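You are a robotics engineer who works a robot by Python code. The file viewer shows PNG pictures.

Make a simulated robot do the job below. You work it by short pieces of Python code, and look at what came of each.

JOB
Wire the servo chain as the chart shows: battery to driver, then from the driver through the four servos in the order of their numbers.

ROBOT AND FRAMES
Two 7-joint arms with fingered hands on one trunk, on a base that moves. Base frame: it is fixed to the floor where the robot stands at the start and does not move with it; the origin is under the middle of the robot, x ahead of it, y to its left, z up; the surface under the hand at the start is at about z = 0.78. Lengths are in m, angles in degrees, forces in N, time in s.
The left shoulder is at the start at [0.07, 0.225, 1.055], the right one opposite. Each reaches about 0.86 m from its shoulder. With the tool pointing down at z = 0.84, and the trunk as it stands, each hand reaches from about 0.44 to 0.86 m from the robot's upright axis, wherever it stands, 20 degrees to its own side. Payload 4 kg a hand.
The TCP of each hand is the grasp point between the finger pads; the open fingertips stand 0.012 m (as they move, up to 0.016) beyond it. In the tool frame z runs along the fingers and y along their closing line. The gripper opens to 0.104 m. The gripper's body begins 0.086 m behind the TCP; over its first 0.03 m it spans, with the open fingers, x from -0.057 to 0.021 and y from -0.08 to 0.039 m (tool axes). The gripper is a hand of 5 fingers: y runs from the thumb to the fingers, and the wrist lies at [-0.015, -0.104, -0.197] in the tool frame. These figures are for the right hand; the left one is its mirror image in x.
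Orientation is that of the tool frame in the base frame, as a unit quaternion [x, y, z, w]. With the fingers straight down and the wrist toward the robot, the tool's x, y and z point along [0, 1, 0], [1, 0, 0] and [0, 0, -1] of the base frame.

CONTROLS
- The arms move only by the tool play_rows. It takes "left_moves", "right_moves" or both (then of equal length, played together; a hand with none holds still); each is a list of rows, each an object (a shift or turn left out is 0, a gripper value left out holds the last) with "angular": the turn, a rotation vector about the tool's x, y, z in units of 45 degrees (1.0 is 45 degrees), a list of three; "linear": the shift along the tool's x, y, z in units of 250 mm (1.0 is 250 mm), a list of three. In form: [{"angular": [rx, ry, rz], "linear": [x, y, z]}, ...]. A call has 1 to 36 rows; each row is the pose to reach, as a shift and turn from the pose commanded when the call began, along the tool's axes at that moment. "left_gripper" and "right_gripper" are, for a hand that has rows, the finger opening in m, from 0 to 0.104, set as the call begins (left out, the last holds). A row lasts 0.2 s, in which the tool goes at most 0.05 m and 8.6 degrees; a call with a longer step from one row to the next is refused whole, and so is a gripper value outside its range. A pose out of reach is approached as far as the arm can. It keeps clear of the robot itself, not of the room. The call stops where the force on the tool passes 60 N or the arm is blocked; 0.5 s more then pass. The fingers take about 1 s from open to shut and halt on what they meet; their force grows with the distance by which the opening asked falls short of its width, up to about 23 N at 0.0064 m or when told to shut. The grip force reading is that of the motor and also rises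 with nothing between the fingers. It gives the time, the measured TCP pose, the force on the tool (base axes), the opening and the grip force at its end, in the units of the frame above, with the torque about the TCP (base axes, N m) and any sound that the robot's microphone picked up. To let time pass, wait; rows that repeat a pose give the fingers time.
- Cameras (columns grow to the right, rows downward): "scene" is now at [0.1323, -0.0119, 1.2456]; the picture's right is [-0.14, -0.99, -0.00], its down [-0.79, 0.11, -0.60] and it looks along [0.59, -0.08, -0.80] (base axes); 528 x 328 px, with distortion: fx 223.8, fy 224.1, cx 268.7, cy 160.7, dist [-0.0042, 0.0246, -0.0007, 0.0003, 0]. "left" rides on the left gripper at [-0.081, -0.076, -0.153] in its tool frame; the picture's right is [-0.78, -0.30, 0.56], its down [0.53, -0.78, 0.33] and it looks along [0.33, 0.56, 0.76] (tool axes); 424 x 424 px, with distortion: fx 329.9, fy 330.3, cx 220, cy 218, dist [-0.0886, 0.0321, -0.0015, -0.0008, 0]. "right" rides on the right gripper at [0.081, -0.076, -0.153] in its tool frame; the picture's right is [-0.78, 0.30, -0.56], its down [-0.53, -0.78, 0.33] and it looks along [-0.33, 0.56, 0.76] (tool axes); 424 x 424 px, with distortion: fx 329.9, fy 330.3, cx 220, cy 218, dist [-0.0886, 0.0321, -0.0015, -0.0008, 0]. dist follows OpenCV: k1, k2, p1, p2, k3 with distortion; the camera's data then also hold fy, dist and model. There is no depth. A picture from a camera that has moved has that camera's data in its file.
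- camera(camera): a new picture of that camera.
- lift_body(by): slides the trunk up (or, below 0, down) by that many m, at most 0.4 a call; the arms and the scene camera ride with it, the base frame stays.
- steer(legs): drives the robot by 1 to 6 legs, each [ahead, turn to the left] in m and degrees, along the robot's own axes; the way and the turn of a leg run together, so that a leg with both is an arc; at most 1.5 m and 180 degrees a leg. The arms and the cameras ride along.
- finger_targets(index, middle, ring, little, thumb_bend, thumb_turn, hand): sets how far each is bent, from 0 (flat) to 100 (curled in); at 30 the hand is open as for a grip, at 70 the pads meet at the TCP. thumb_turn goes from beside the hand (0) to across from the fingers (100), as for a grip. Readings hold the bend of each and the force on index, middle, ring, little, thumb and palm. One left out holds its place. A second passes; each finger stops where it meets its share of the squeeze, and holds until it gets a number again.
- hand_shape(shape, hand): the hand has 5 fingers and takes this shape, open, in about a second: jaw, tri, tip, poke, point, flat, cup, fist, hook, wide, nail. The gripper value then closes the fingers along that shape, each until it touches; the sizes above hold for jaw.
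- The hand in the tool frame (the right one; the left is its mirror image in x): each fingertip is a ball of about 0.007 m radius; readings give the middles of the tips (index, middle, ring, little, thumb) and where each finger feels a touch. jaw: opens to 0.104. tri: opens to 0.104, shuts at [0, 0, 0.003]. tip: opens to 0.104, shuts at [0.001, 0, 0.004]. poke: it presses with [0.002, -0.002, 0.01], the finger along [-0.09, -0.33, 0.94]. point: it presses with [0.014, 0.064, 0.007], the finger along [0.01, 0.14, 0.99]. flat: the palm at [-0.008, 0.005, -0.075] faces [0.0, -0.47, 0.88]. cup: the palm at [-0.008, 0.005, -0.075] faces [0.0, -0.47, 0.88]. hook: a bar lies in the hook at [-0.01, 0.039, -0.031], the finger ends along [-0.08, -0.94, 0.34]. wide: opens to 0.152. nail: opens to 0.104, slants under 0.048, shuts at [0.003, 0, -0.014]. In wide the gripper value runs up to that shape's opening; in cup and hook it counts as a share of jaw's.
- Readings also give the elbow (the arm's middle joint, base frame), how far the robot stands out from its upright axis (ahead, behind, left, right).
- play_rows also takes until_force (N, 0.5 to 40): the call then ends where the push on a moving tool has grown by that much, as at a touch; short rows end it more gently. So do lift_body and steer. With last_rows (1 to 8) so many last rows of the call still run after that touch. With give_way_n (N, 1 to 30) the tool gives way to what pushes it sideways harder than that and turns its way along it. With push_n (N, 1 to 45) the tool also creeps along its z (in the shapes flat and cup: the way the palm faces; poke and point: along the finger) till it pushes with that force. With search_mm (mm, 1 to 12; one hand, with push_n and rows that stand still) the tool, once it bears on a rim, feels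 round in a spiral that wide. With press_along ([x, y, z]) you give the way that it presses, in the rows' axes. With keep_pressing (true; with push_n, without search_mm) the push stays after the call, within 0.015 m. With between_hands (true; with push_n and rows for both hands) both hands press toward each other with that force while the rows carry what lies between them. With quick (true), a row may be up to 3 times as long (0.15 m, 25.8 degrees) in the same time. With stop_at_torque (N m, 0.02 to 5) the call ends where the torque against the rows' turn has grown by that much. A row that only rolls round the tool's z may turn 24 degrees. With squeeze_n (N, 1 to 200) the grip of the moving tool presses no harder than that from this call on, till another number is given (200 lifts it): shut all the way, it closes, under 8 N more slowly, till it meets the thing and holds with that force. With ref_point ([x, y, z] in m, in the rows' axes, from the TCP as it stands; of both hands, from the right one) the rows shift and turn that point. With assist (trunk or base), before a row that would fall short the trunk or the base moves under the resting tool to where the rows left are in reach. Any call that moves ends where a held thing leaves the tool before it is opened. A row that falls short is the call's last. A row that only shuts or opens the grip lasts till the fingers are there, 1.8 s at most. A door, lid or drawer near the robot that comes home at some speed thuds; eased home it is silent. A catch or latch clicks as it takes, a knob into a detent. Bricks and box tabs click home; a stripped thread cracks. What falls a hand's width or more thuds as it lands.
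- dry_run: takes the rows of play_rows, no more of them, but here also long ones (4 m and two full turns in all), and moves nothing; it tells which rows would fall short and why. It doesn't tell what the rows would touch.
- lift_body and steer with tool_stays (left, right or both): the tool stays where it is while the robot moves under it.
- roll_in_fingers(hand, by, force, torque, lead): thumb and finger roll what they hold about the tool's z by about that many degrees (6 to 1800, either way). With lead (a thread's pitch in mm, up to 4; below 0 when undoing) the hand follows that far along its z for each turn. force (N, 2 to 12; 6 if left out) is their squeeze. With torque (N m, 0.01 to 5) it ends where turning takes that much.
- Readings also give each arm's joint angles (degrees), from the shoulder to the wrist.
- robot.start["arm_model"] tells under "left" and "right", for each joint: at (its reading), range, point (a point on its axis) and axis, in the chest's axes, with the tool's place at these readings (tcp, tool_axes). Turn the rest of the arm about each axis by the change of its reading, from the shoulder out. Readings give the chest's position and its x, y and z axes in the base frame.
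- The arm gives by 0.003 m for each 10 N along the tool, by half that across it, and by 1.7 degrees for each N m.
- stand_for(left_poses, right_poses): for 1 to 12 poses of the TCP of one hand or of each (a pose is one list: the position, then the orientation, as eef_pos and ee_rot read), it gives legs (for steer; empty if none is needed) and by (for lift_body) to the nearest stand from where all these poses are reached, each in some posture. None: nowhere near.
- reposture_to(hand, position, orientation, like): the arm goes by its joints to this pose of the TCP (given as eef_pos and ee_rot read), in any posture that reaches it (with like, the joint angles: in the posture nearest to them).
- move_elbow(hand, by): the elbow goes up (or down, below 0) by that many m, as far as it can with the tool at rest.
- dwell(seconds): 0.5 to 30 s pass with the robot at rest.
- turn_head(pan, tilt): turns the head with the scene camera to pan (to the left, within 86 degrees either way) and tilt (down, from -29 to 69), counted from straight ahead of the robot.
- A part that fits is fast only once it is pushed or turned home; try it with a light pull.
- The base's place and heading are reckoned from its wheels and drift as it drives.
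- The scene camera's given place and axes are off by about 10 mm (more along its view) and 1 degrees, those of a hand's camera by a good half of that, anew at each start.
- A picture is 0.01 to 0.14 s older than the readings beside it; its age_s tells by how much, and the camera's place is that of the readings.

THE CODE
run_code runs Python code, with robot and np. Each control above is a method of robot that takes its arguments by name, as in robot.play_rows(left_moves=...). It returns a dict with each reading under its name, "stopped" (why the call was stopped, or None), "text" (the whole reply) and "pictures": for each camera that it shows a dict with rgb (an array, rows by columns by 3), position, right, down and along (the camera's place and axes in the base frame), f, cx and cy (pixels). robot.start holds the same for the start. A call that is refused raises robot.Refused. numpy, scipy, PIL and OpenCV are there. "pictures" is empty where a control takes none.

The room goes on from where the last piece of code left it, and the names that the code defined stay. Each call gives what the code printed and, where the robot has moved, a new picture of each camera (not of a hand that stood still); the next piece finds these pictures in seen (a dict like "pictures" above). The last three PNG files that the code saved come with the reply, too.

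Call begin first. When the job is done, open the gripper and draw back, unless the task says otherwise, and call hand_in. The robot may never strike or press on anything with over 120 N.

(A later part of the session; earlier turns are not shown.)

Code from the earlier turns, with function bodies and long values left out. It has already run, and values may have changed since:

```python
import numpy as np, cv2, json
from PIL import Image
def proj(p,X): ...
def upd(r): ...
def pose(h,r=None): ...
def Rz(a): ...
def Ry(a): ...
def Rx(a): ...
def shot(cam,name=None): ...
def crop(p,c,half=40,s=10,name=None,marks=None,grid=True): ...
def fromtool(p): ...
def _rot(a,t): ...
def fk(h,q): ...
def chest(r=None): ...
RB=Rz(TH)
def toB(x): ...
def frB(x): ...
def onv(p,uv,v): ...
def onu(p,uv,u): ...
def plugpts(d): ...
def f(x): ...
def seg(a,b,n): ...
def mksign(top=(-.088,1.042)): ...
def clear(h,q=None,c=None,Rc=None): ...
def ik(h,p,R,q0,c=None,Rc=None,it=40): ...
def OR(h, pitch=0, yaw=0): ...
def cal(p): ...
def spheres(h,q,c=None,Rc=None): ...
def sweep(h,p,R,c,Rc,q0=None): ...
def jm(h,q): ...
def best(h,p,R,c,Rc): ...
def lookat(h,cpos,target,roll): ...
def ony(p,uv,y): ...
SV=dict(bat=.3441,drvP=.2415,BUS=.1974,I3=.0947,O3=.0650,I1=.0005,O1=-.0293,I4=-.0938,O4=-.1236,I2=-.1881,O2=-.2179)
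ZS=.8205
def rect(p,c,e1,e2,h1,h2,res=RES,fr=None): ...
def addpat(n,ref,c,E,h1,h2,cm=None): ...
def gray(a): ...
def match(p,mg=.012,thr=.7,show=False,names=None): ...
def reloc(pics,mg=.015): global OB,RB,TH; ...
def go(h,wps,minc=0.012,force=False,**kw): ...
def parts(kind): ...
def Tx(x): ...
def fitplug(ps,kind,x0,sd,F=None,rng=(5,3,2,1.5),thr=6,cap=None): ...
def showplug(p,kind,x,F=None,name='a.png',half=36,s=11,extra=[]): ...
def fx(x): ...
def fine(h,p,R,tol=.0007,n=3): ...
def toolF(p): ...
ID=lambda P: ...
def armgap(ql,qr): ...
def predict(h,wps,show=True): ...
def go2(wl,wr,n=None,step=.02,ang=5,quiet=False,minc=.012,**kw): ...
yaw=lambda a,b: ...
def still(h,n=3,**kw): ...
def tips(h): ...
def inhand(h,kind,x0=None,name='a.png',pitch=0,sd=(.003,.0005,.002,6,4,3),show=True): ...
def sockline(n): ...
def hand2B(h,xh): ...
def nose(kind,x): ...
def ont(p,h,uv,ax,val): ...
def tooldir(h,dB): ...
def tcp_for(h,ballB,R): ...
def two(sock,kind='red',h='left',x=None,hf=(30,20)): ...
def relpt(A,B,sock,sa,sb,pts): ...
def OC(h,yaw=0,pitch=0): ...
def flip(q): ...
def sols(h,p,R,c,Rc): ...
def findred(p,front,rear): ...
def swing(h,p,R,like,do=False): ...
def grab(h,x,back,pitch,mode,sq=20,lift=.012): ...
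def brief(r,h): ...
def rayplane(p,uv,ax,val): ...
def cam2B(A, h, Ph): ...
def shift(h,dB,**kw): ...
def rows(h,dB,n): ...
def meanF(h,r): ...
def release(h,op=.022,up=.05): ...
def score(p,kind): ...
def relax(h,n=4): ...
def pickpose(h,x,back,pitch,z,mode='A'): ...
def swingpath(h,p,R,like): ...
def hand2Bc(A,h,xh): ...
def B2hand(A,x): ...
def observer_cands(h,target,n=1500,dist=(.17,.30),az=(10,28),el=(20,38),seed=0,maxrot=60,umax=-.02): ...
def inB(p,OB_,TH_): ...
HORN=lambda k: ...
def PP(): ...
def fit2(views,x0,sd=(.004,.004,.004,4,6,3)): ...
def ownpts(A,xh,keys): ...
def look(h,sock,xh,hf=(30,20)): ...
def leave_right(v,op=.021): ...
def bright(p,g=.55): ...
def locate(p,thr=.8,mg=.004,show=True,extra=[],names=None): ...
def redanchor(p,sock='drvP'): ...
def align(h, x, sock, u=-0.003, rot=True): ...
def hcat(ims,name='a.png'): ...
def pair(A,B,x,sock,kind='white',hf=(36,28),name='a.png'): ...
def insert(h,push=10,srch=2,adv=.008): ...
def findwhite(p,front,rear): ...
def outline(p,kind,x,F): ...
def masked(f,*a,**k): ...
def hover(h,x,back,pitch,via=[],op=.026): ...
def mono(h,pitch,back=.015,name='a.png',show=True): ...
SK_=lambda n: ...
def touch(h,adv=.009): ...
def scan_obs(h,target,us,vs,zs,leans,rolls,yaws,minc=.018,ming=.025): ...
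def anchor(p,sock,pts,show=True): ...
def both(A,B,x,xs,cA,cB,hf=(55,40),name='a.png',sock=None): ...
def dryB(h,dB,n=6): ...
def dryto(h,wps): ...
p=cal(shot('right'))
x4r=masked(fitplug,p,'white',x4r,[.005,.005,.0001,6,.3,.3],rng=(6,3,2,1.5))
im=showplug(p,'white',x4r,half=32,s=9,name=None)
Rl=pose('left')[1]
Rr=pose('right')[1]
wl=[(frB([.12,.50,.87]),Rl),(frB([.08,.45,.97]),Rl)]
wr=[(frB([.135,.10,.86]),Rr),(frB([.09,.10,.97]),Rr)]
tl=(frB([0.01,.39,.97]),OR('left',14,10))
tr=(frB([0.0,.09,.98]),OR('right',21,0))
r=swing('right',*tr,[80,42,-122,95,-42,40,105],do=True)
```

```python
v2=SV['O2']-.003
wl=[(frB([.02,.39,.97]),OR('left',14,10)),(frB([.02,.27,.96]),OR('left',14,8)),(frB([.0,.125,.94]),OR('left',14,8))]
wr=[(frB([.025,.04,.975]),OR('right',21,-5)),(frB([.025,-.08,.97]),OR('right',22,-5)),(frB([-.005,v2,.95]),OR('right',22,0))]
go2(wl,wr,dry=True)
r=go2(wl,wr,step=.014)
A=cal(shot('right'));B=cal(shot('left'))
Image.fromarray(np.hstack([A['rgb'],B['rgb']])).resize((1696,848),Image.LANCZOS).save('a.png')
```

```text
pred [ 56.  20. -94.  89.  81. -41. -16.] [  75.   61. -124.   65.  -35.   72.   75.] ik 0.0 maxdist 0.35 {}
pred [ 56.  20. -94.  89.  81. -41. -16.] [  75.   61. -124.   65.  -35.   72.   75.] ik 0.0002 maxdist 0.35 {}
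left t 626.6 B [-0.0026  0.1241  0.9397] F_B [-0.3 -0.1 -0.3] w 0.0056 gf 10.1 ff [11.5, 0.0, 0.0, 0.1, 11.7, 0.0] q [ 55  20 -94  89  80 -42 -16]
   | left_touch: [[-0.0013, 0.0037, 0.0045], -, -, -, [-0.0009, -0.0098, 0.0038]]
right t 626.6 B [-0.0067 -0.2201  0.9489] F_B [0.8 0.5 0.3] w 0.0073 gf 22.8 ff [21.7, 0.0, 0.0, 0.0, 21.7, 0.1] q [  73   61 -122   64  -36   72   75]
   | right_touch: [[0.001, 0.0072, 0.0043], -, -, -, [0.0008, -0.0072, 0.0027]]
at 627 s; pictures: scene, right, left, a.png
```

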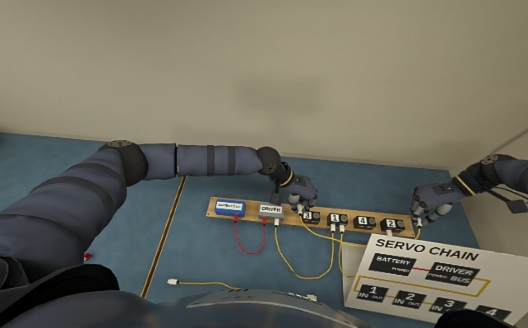

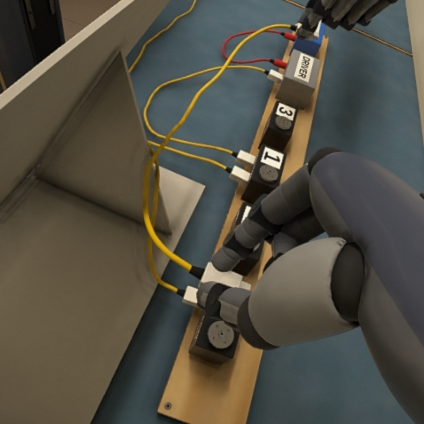

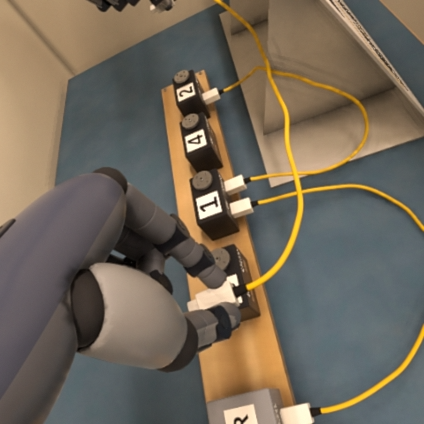

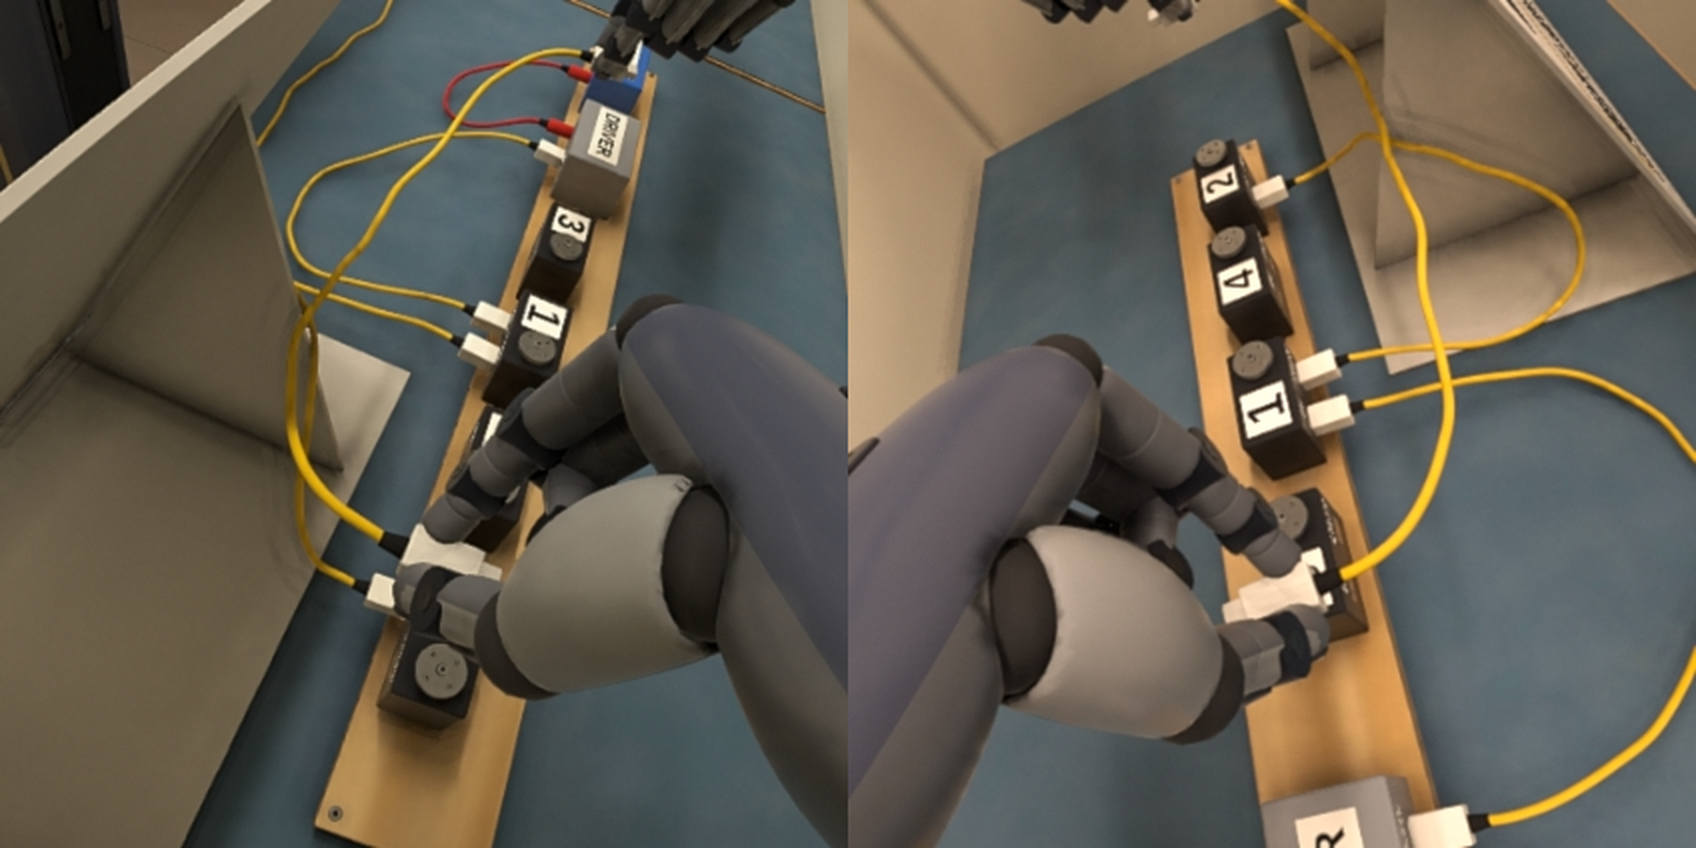

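```python
Ro=RB*Rx(-18)*RB.inv()*OR('left',0,8)
r=go('left',[(frB([-.015,.11,.92]),Ro),(frB([-.025,.09,.885]),Ro)],step=.012,ang=4,until_force=4)
w=[(frB([u,v2,z]),OR('right',le,0)) for u,z,le in ((-.012,.92,22),(-.018,.88,23),(-.028,.858,24),(-.029,.846,22))]
predict('right',w+[(frB([-.028,v2,.826]),OR('right',20,0))])
r=go('right',w,step=.005,ang=2,until_force=3)
Ar=shot('right');Br=shot('left');A=cal(Ar);B=cal(Br)
cB=proj(B,frB([-.015,-.205,.832]))[0]
Image.fromarray(np.hstack([crop(A,(225,275),55,8),crop(B,cB,31,14)[np.r_[0:868,[867]*12]]])).save('a.png')
```

```text
left t 630.7 B [-0.0232  0.0917  0.8835] F_B [ 0.3 -0.8  0.5] w 0.0056 gf 11.0 ff [11.7, 0.0, 0.0, 0.0, 11.6, 0.1] q [ 41  21 -95  87  66 -15 -23]
   | left_touch: [[-0.0017, 0.0036, 0.0039], -, -, -, [-0.0001, -0.0102, 0.0045]]
   err [ 1.5389  1.8768 -1.4921] 0.08
right pred q [  52.   47. -117.   41.  -26.   69.   60.] err 0.0 jm 25.6 {'fore': 0.054, 'cam': 0.021, 'stalk': 0.042}
right t 635.7 B [-0.0289 -0.2227  0.8481] F_B [ 0.8 -0.2 -0.3] w 0.0072 gf 23.5 ff [22.5, 0.0, 0.0, 0.0, 22.4, 0.1] q [  55   50 -117   45  -29   70   64]
   | right_touch: [[0.0015, 0.0068, 0.0034], -, -, -, [-0.0013, -0.0069, 0.0033]]
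   err [ 0.3621 -1.8131  2.1079] 0.23
   clear {'cam': 0.023, 'stalk': 0.041}
at 636 s; pictures: scene, right, left, a.png
```

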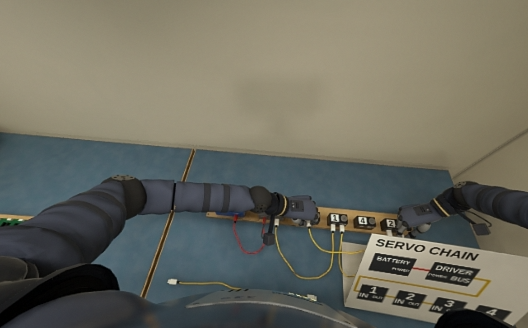

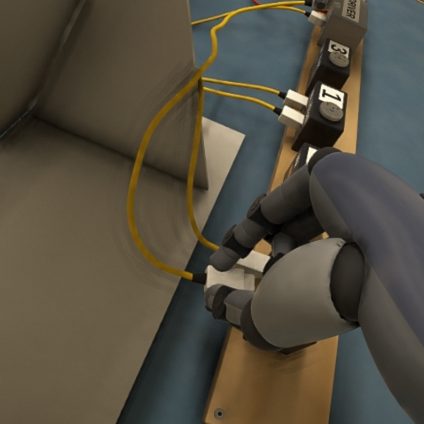

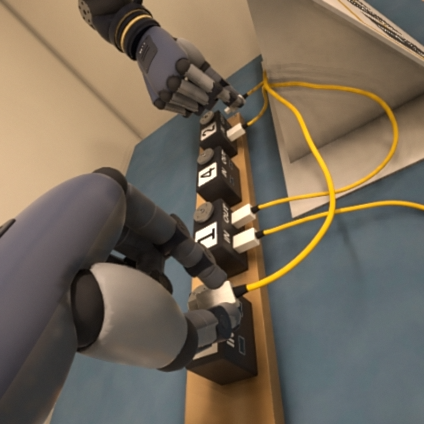

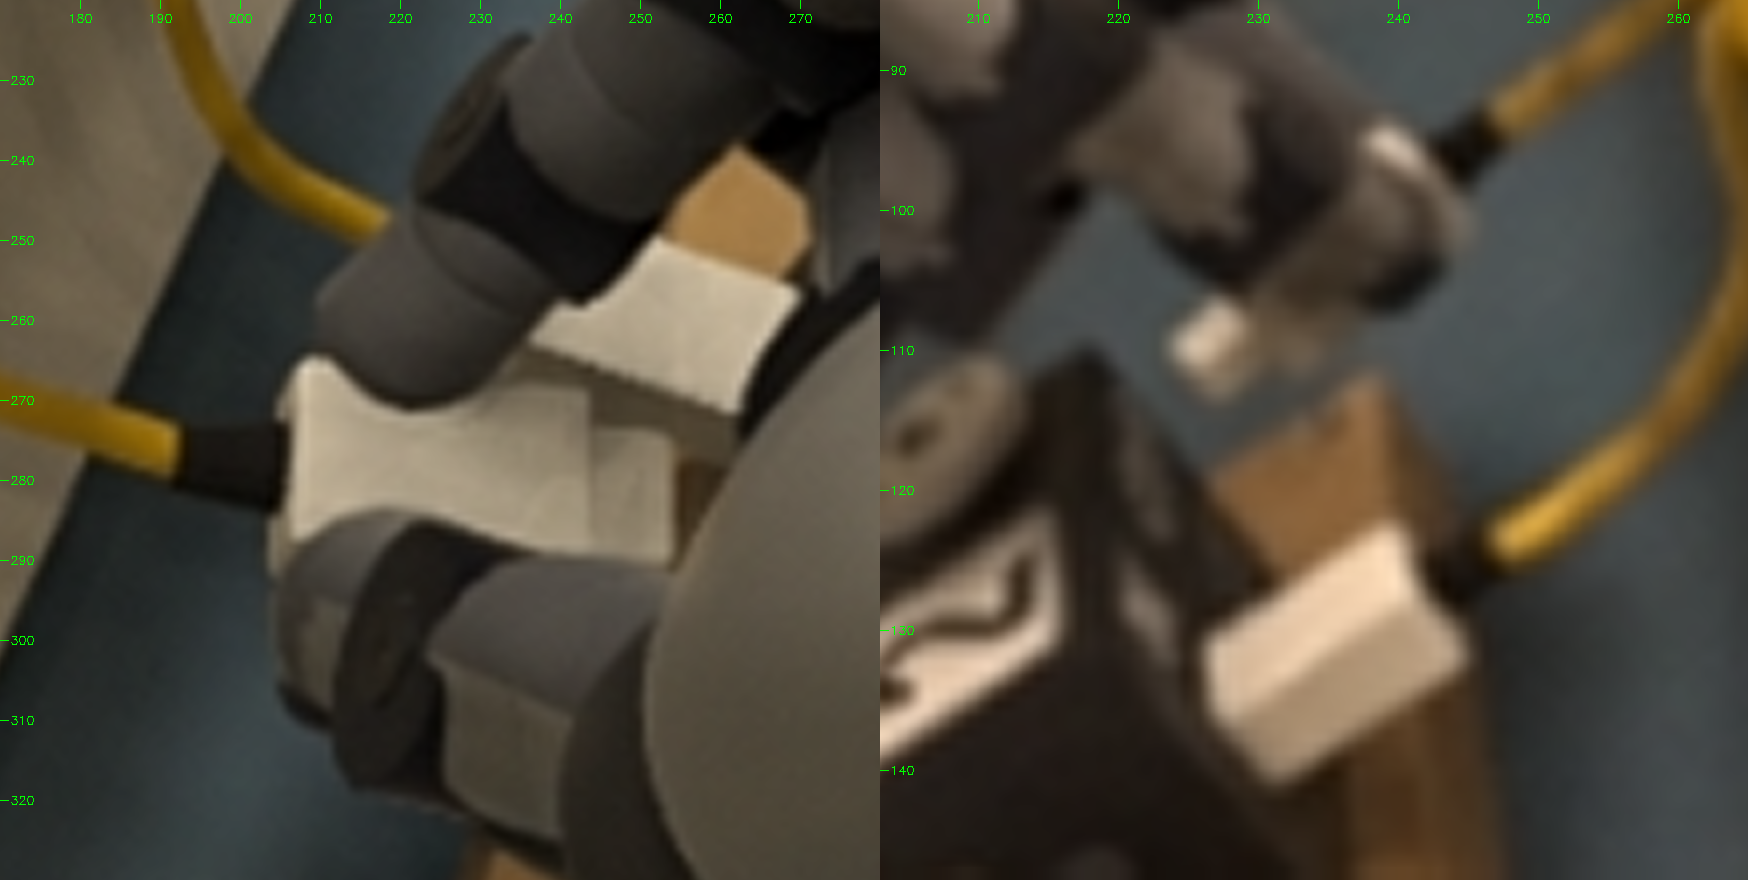

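```python
r=go('left',[(frB([-.025,.135,.888]),Ro)],step=.005,until_force=3)
brief(r,'right')
Ar=shot('right');Br=shot('left');A=cal(Ar);B=cal(Br)
cB=proj(B,frB([-.015,-.205,.832]))[0]
Image.fromarray(np.hstack([crop(A,(225,275),55,8),crop(B,cB,31,14)[np.r_[0:868,[867]*12]]])).save('a.png')
Image.fromarray(np.hstack([A['rgb'],B['rgb']])).save('b.png')
```

```text
left t 637.9 B [-0.0268  0.1351  0.8885] F_B [-0.2 -0.7  0. ] w 0.0059 gf 10.6 ff [10.8, 0.1, 0.1, 0.1, 11.0, 0.1] q [ 44  28 -99  92  70 -12 -26]
   | left_touch: [[-0.0012, 0.0042, 0.0034], -, -, -, [0.0006, -0.0109, 0.0037]]
   err [-1.8051 -0.1138  0.5079] 0.16
right t 637.9 B [-0.0288 -0.2226  0.8483] F_B [-0.3 -0.4  0.1] w 0.0075 gf 22.7 ff [22.1, 0.0, 0.1, 0.0, 22.2, 0.0] q [  55   50 -117   45  -29   70   64]
   | right_touch: [[0.0009, 0.0073, 0.0042], -, -, -, [0.0029, -0.0074, 0.0037]]
at 638 s; pictures: scene, left, a.png, b.png
```

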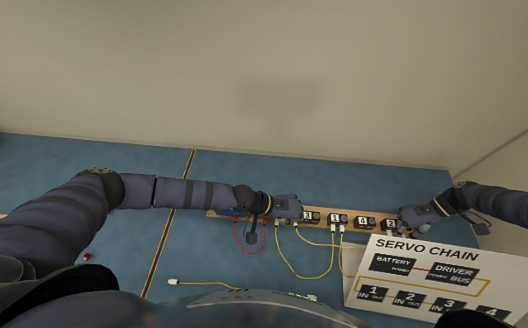

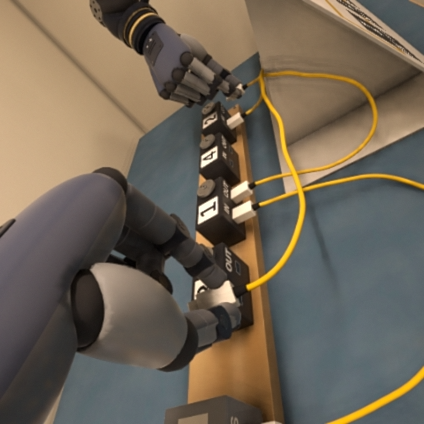

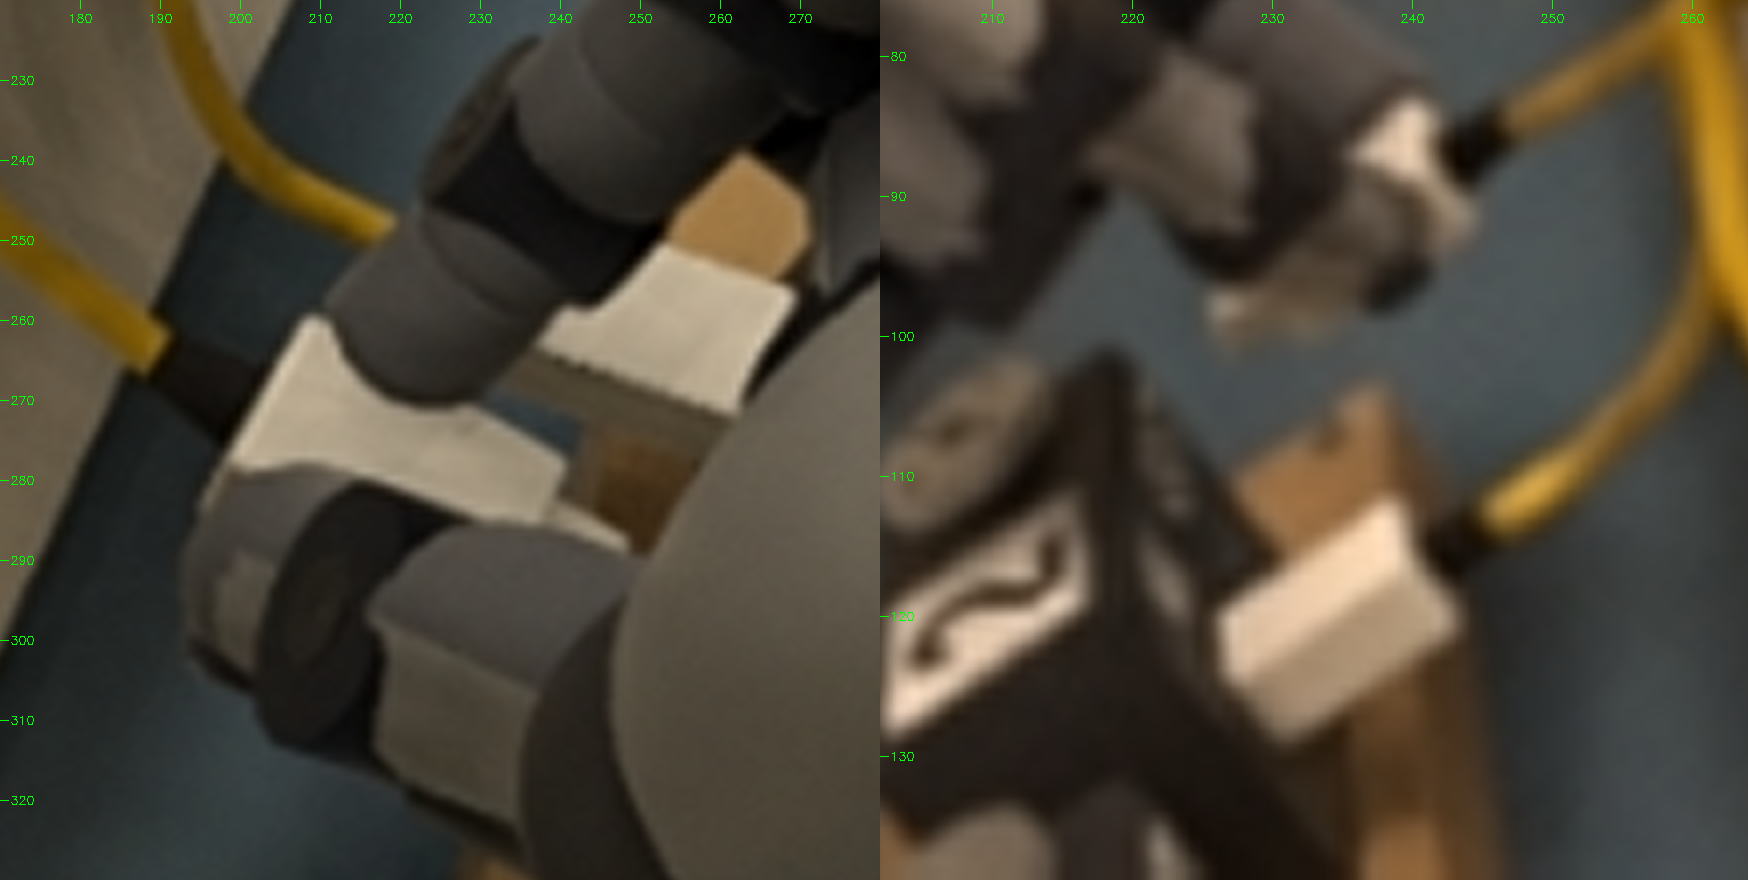

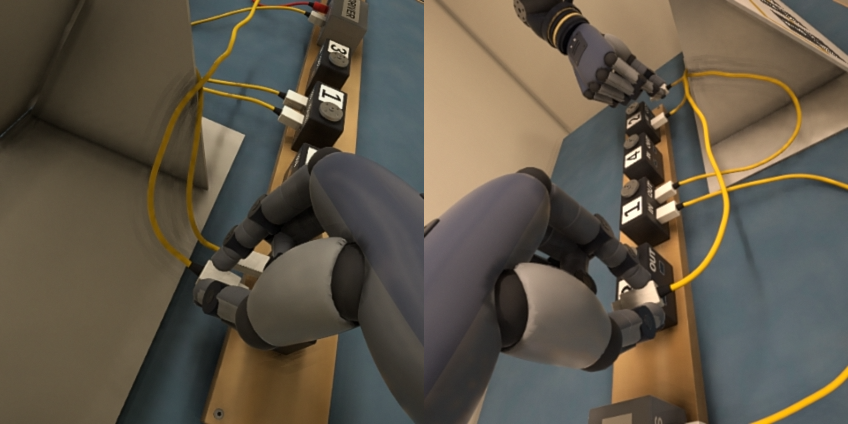

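```python
A=anchor(Ar,'I2',dict(FL=(269.8,256),FR=(264.3,272.8)))
B=anchor(Br,'I2',dict(RR=(238.5,111.3),RL=(240,117.5),bRL=(243.3,120.5),FL=(227,125),FR=(226,119.7),bFL=(231,129.3)))
oA=dict(RL=(209,259.5),RR=(198.7,278.5),FL=(241,278),bRR=(195,283.5))
oB=dict(RR=(240.3,82.8),bRL=(244.7,92),nL=(225.5,98.3))
x=fit2([(A,oA,.5),(B,oB,.7)],np.array([-.016,-.22,.842,-8,0,0]),sd=(.004,.004,.004,8,5,3));print(fx(x),nose('white',x)*1000)
xs=np.r_[SK_('I2'),0,0,0]
both(A,B,x,xs,(230,275),(235,105),hf=(55,31),sock='O2')
```

```text
loc [-0.3  1.4  0.8] [0.07 0.01 0.05] res [-0.5 -0.3  0.5  0.2]

  loc [-0.8 -0.2 -0.3] [ 0.05  0.03 -0.1 ] res [ 0.8  0.4 -0.2 -1.2 -0.1  0.3 -0.1 -0.2  0.7  0.4 -0.7 -0.2]
  res [-0.2 -0.4 -0.5  0.1  0.9  0.  -0.2  0.1  0.4 -0.  -1.1 -0.  -0.2  1.3]
pos [ -18.9 -221.4  841.3] ypr [-7.4  3.6 -1.9] [ -12.1272 -222.2829  840.9149]
at 638 s; pictures: a.png
```

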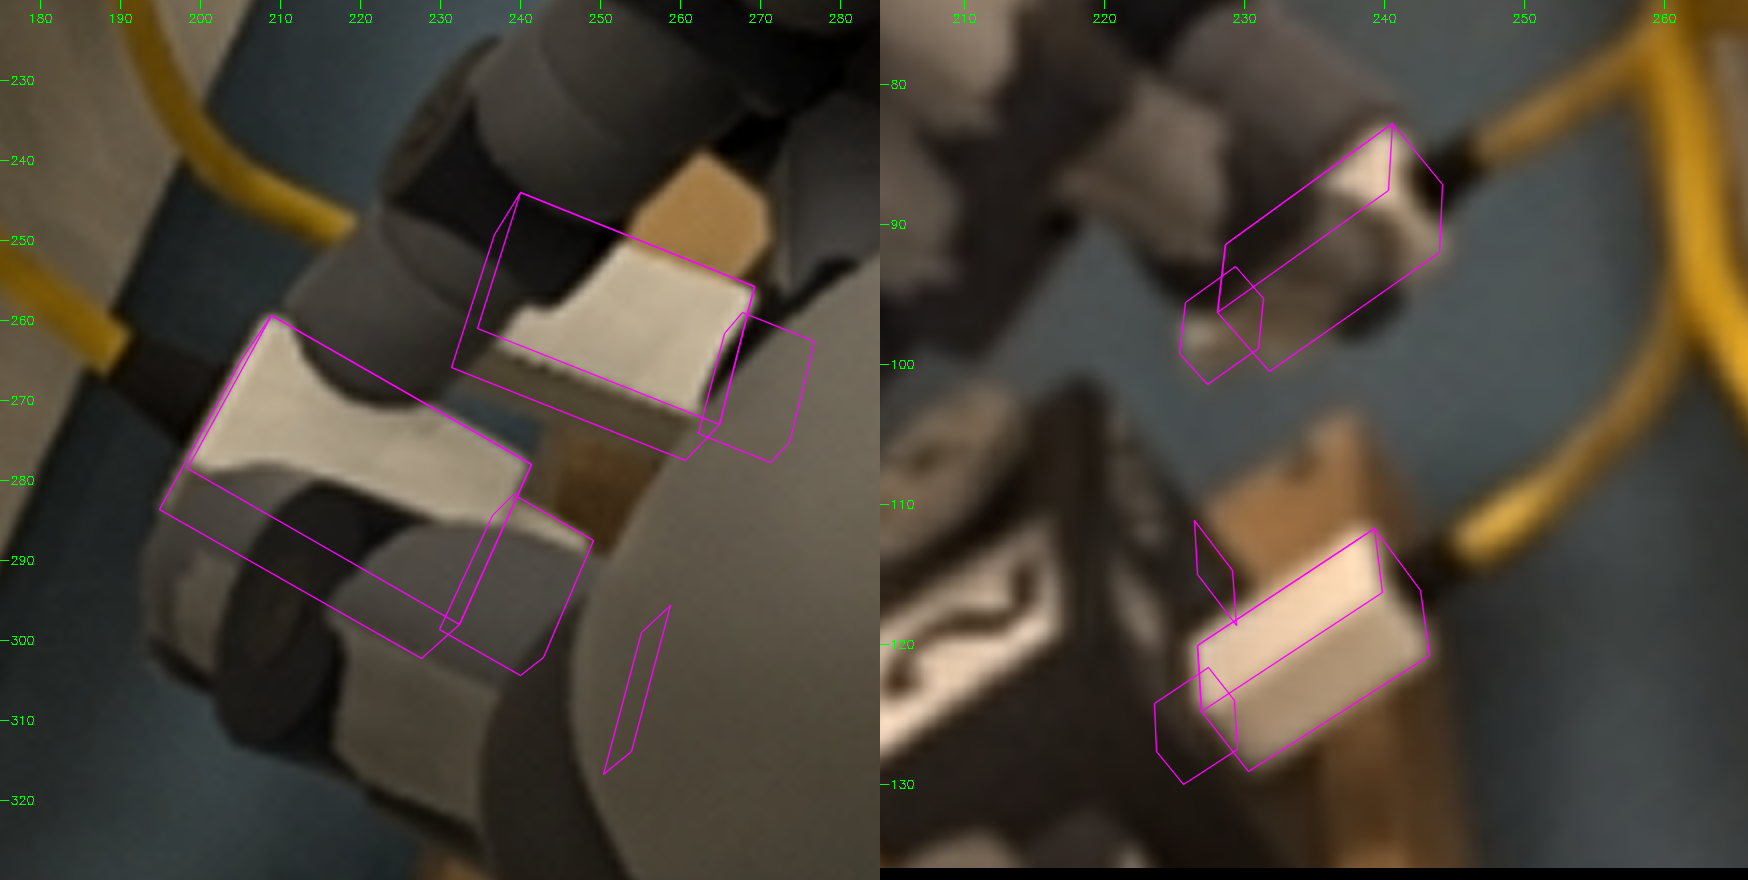

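```python
t_,Rp=Tx(x);pin=t_+Rp.apply([-.014,0,0]);print(pin)
tp,tR=pose('right');dR=RB*Ry(-3)*RB.inv()
tgt=np.array([-.0045-.0068-.014,SV['O2']-.0003,ZS+.0003])
p1=frB(tgt)+dR.apply(tp-frB(pin));R1=dR*tR;print(toB(p1))
w=[(p1+RB.apply([-.002,0,.012]),R1),(p1,R1)];predict('right',w)
r=go('right',w,step=.003,ang=1.5,until_force=2.5)
Ar=shot('right');Br=shot('left');A=cal(Ar);B=cal(Br)
Image.fromarray(np.hstack([crop(A,(225,275),55,8),crop(B,(235,108),31,14)[np.r_[0:868,[867]*12]]])).save('a.png')
```

```text
[-0.0327 -0.2196  0.8422]
[-0.0217 -0.2211  0.8271]
right pred q [  52.   47. -116.   40.  -27.   69.   60.] err 0.0 jm 30.6 {'fore': 0.057, 'cam': 0.019, 'stalk': 0.04}
right t 640.0 B [-0.0224 -0.2199  0.8244] F_B [-1.1  0.7  0.3] w 0.0073 gf 23.4 ff [23.3, 0.1, 0.0, 0.0, 23.2, 0.1] q [  52   47 -115   40  -27   69   60]
   | right_touch: [[0.0018, 0.0063, 0.0043], -, -, -, [-0.0013, -0.0072, 0.0034]]
   err [-0.935   1.1465 -2.665 ] 0.25
   clear {'fore': 0.056, 'cam': 0.025, 'stalk': 0.047}
at 640 s; pictures: scene, right, a.png
```

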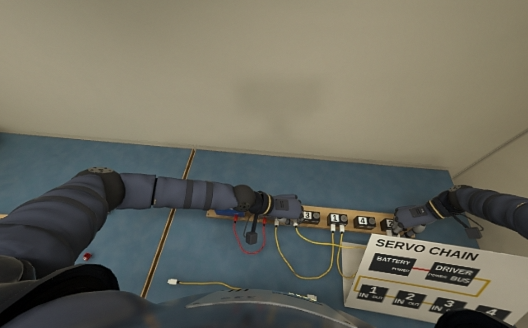

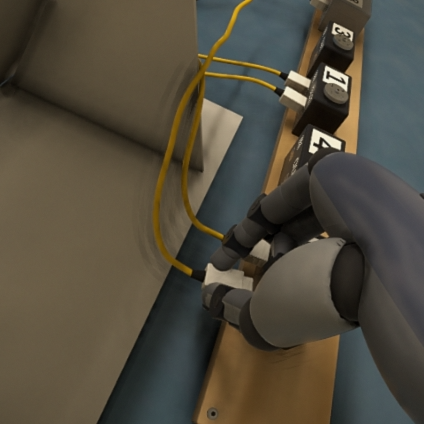

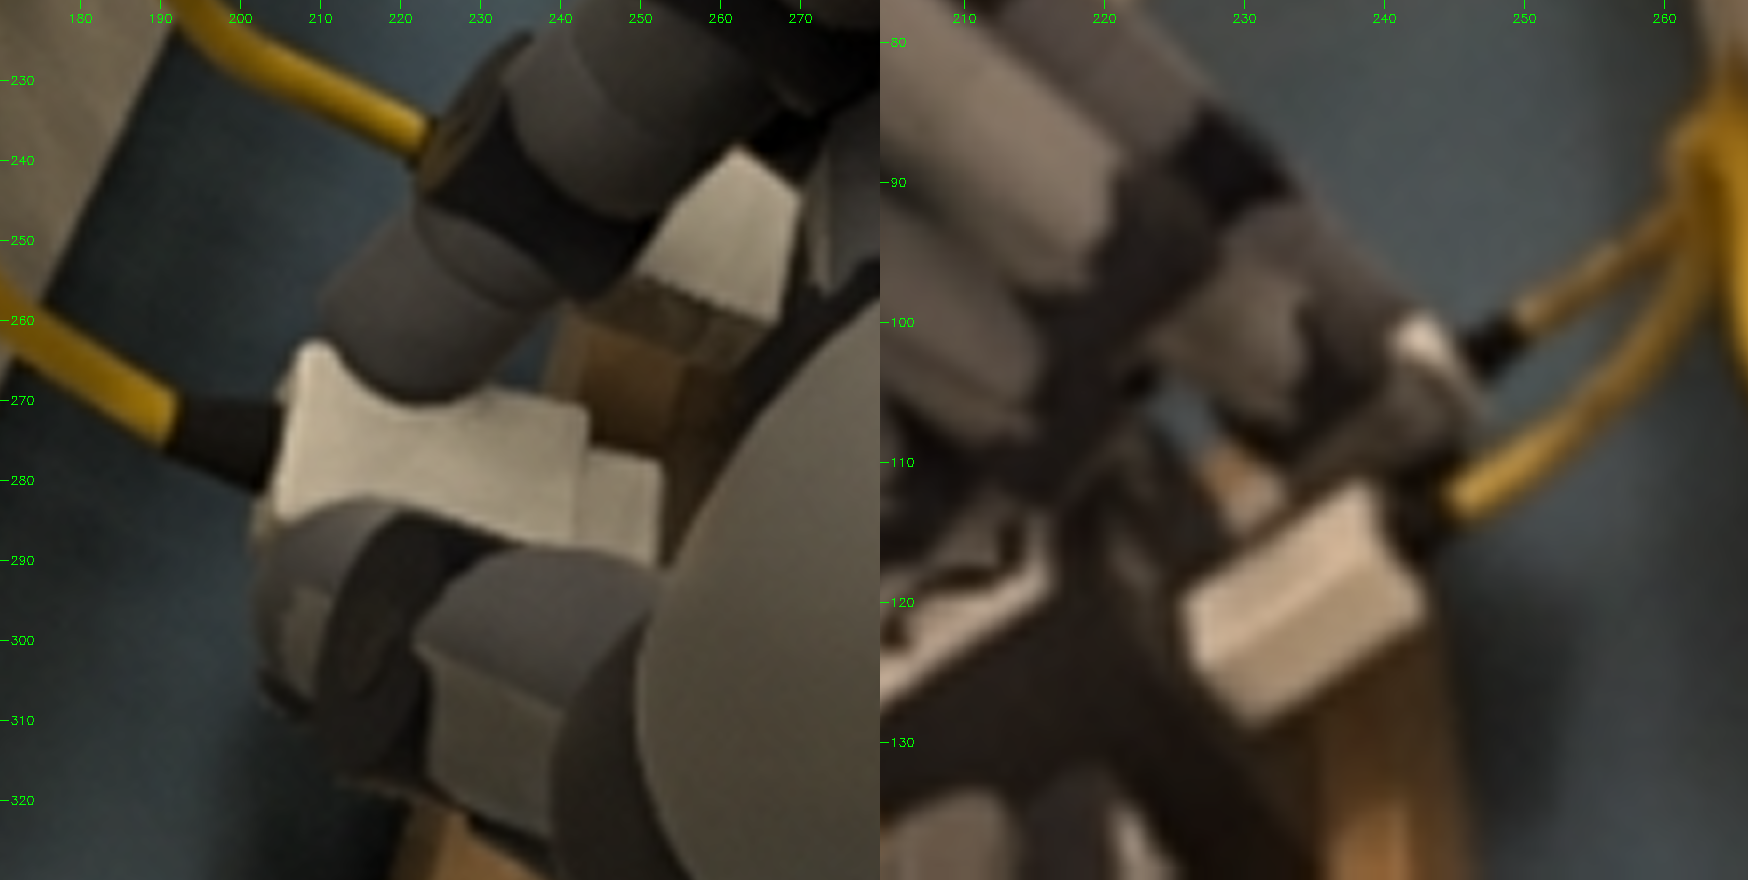

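```python
print(fine('right',p1,R1))
r=shift('left',[0,.007,0],step=.003)
Ar=shot('right');Br=shot('left');A=cal(Ar);B=cal(Br);brief(r,'right')
Image.fromarray(np.hstack([crop(A,(235,275),44,10),crop(B,(235,108),31,14)[np.r_[0:868,[867]*12]]])).save('a.png')
```

```text
[-0.635   1.2465 -0.265 ]
right t 643.9 B [-0.022  -0.2202  0.827 ] F_B [ 0.5  0.7 -0.3] w 0.0075 gf 22.8 ff [21.4, 0.0, 0.0, 0.1, 21.4, 0.0] q [  52   48 -115   41  -27   69   60]
   | right_touch: [[0.0022, 0.0064, 0.0041], -, -, -, [0.0042, -0.0074, 0.0033]]
at 644 s; pictures: scene, left, a.png
```

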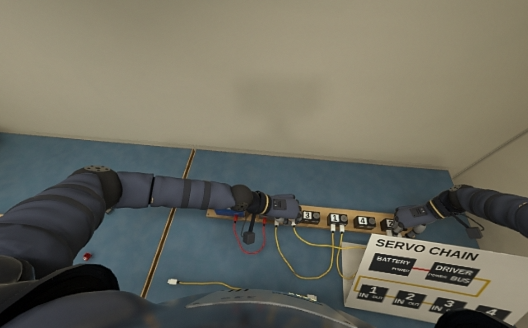

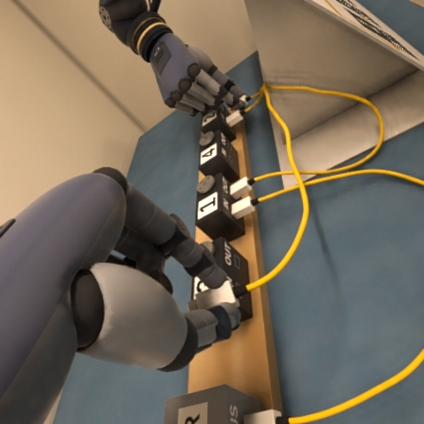

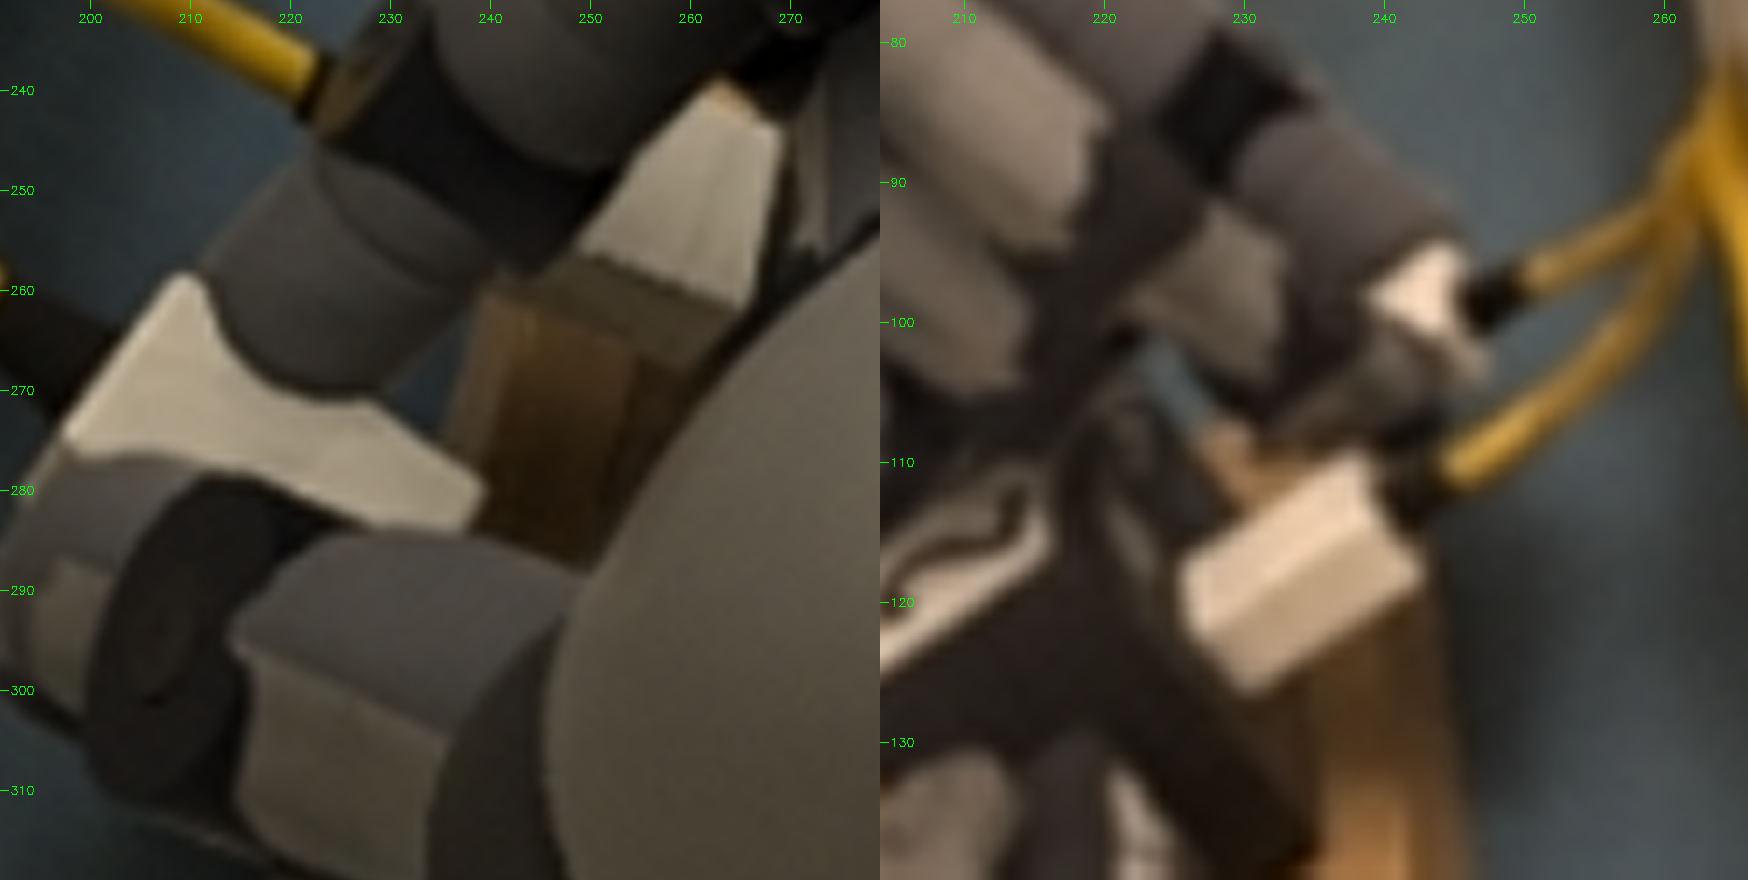

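```python
r=shift('left',[0,-.004,0],step=.003)
ims=[]
for k in range(2):
    r=still('right',5,grip=0.,squeeze_n=12);brief(r,'right');tips('right')
    ims.append(crop(cal(shot('right')),(230,275),44,8))
hcat(ims,'a.png')
```

```text
right t 646.1 B [-0.022  -0.2201  0.827 ] F_B [0.2 0.2 0. ] w 0.0076 gf 12.1 ff [11.6, 0.0, 0.1, 0.0, 11.6, 0.0] q [  52   48 -115   41  -27   69   60]
   | right_mean force: [-0.01, -0.08, 0.04]
   | right_touch: [[0.0013, 0.0068, 0.0044], -, -, -, [0.0009, -0.0067, 0.0025]]
   tips [0.0022, 0.0097, 0.0041] [0.0003, -0.012, 0.003] bend [67.0, 100.0, 100.0, 100.0, 67.0, 100.0]
right t 647.6 B [-0.022  -0.2201  0.827 ] F_B [0.8 0.1 0.4] w 0.0082 gf 12.2 ff [11.8, 0.0, 0.0, 0.0, 11.8, 0.0] q [  52   48 -115   41  -27   69   60]
   | right_mean force: [0.03, -0.02, 0.18]
   | right_touch: [[0.0007, 0.0063, 0.0042], -, -, -, [0.001, -0.0072, 0.0031]]
   tips [0.0008, 0.0101, 0.0036] [0.0002, -0.0141, 0.0031] bend [67.0, 100.0, 100.0, 100.0, 67.0, 100.0]
at 648 s; pictures: scene, left, a.png
```

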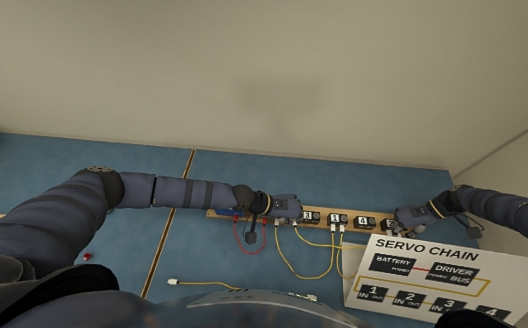

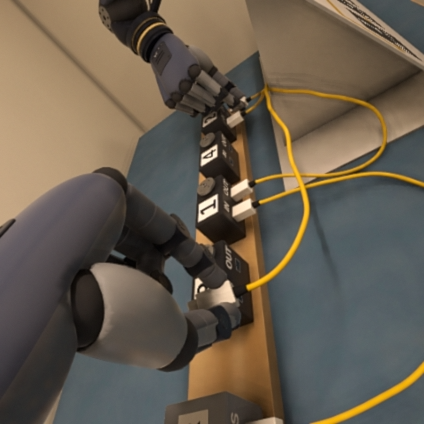

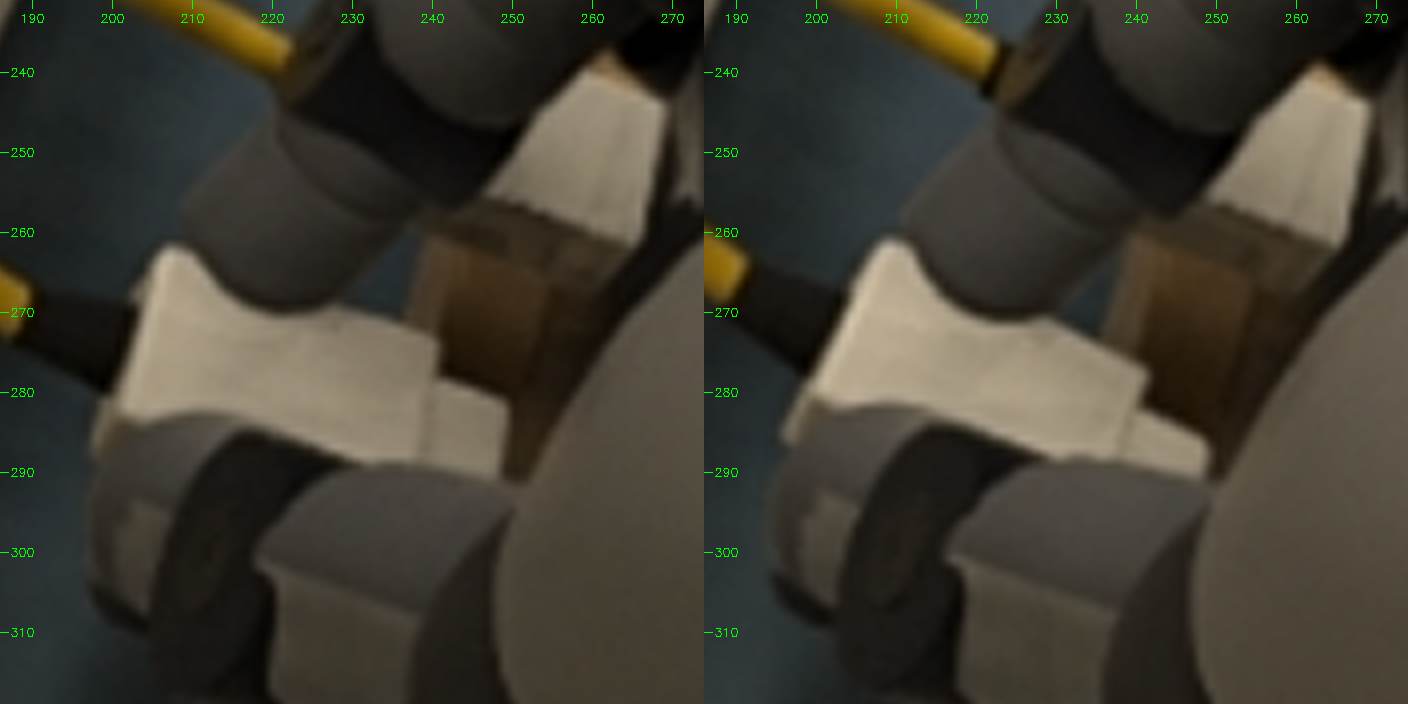

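```python
ims=[]
for k in range(4):
    r=upd(robot.dwell(seconds=.7));tips('right');print(r['right_grip_force'])
    ims.append(crop(cal(shot('right')),(228,277),30,7))
hcat(ims,'a.png')
```

```text
tips [0.0005, 0.0119, 0.005] [0.0024, -0.0121, 0.0035] bend [67.0, 100.0, 100.0, 100.0, 67.0, 100.0]
12.4
   tips [0.0005, 0.0119, 0.005] [0.0024, -0.0121, 0.0035] bend [67.0, 100.0, 100.0, 100.0, 67.0, 100.0]
12.0
   tips [0.0005, 0.0119, 0.005] [0.0017, -0.0121, 0.0031] bend [67.0, 100.0, 100.0, 100.0, 67.0, 100.0]
11.1
   tips [0.0005, 0.0119, 0.005] [0.0017, -0.0121, 0.0031] bend [67.0, 100.0, 100.0, 100.0, 67.0, 100.0]
12.4
at 651 s; pictures: scene, a.png
```

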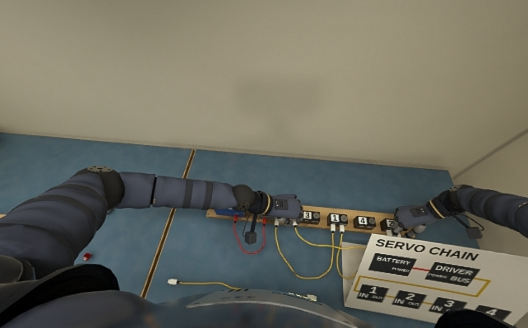

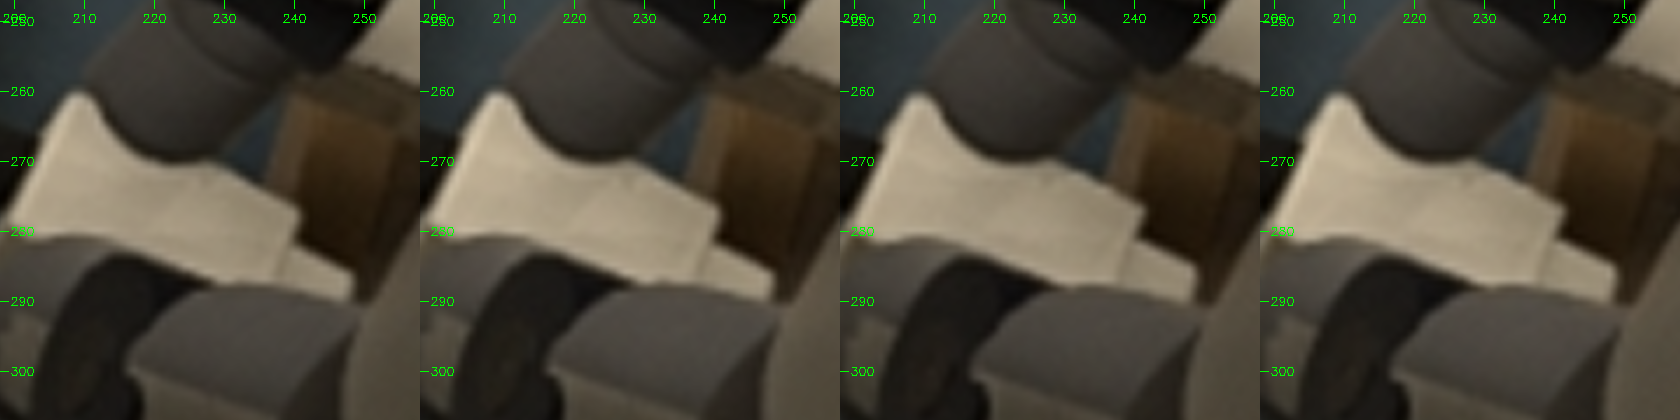

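```python
Ar=shot('right');Br=shot('left');A=cal(Ar);B=cal(Br)
Image.fromarray(np.hstack([crop(bright(A) if False else A,(235,270),44,10),crop(B,(235,108),22,20)])).save('a.png')
```

```text
at 651 s; pictures: a.png
```

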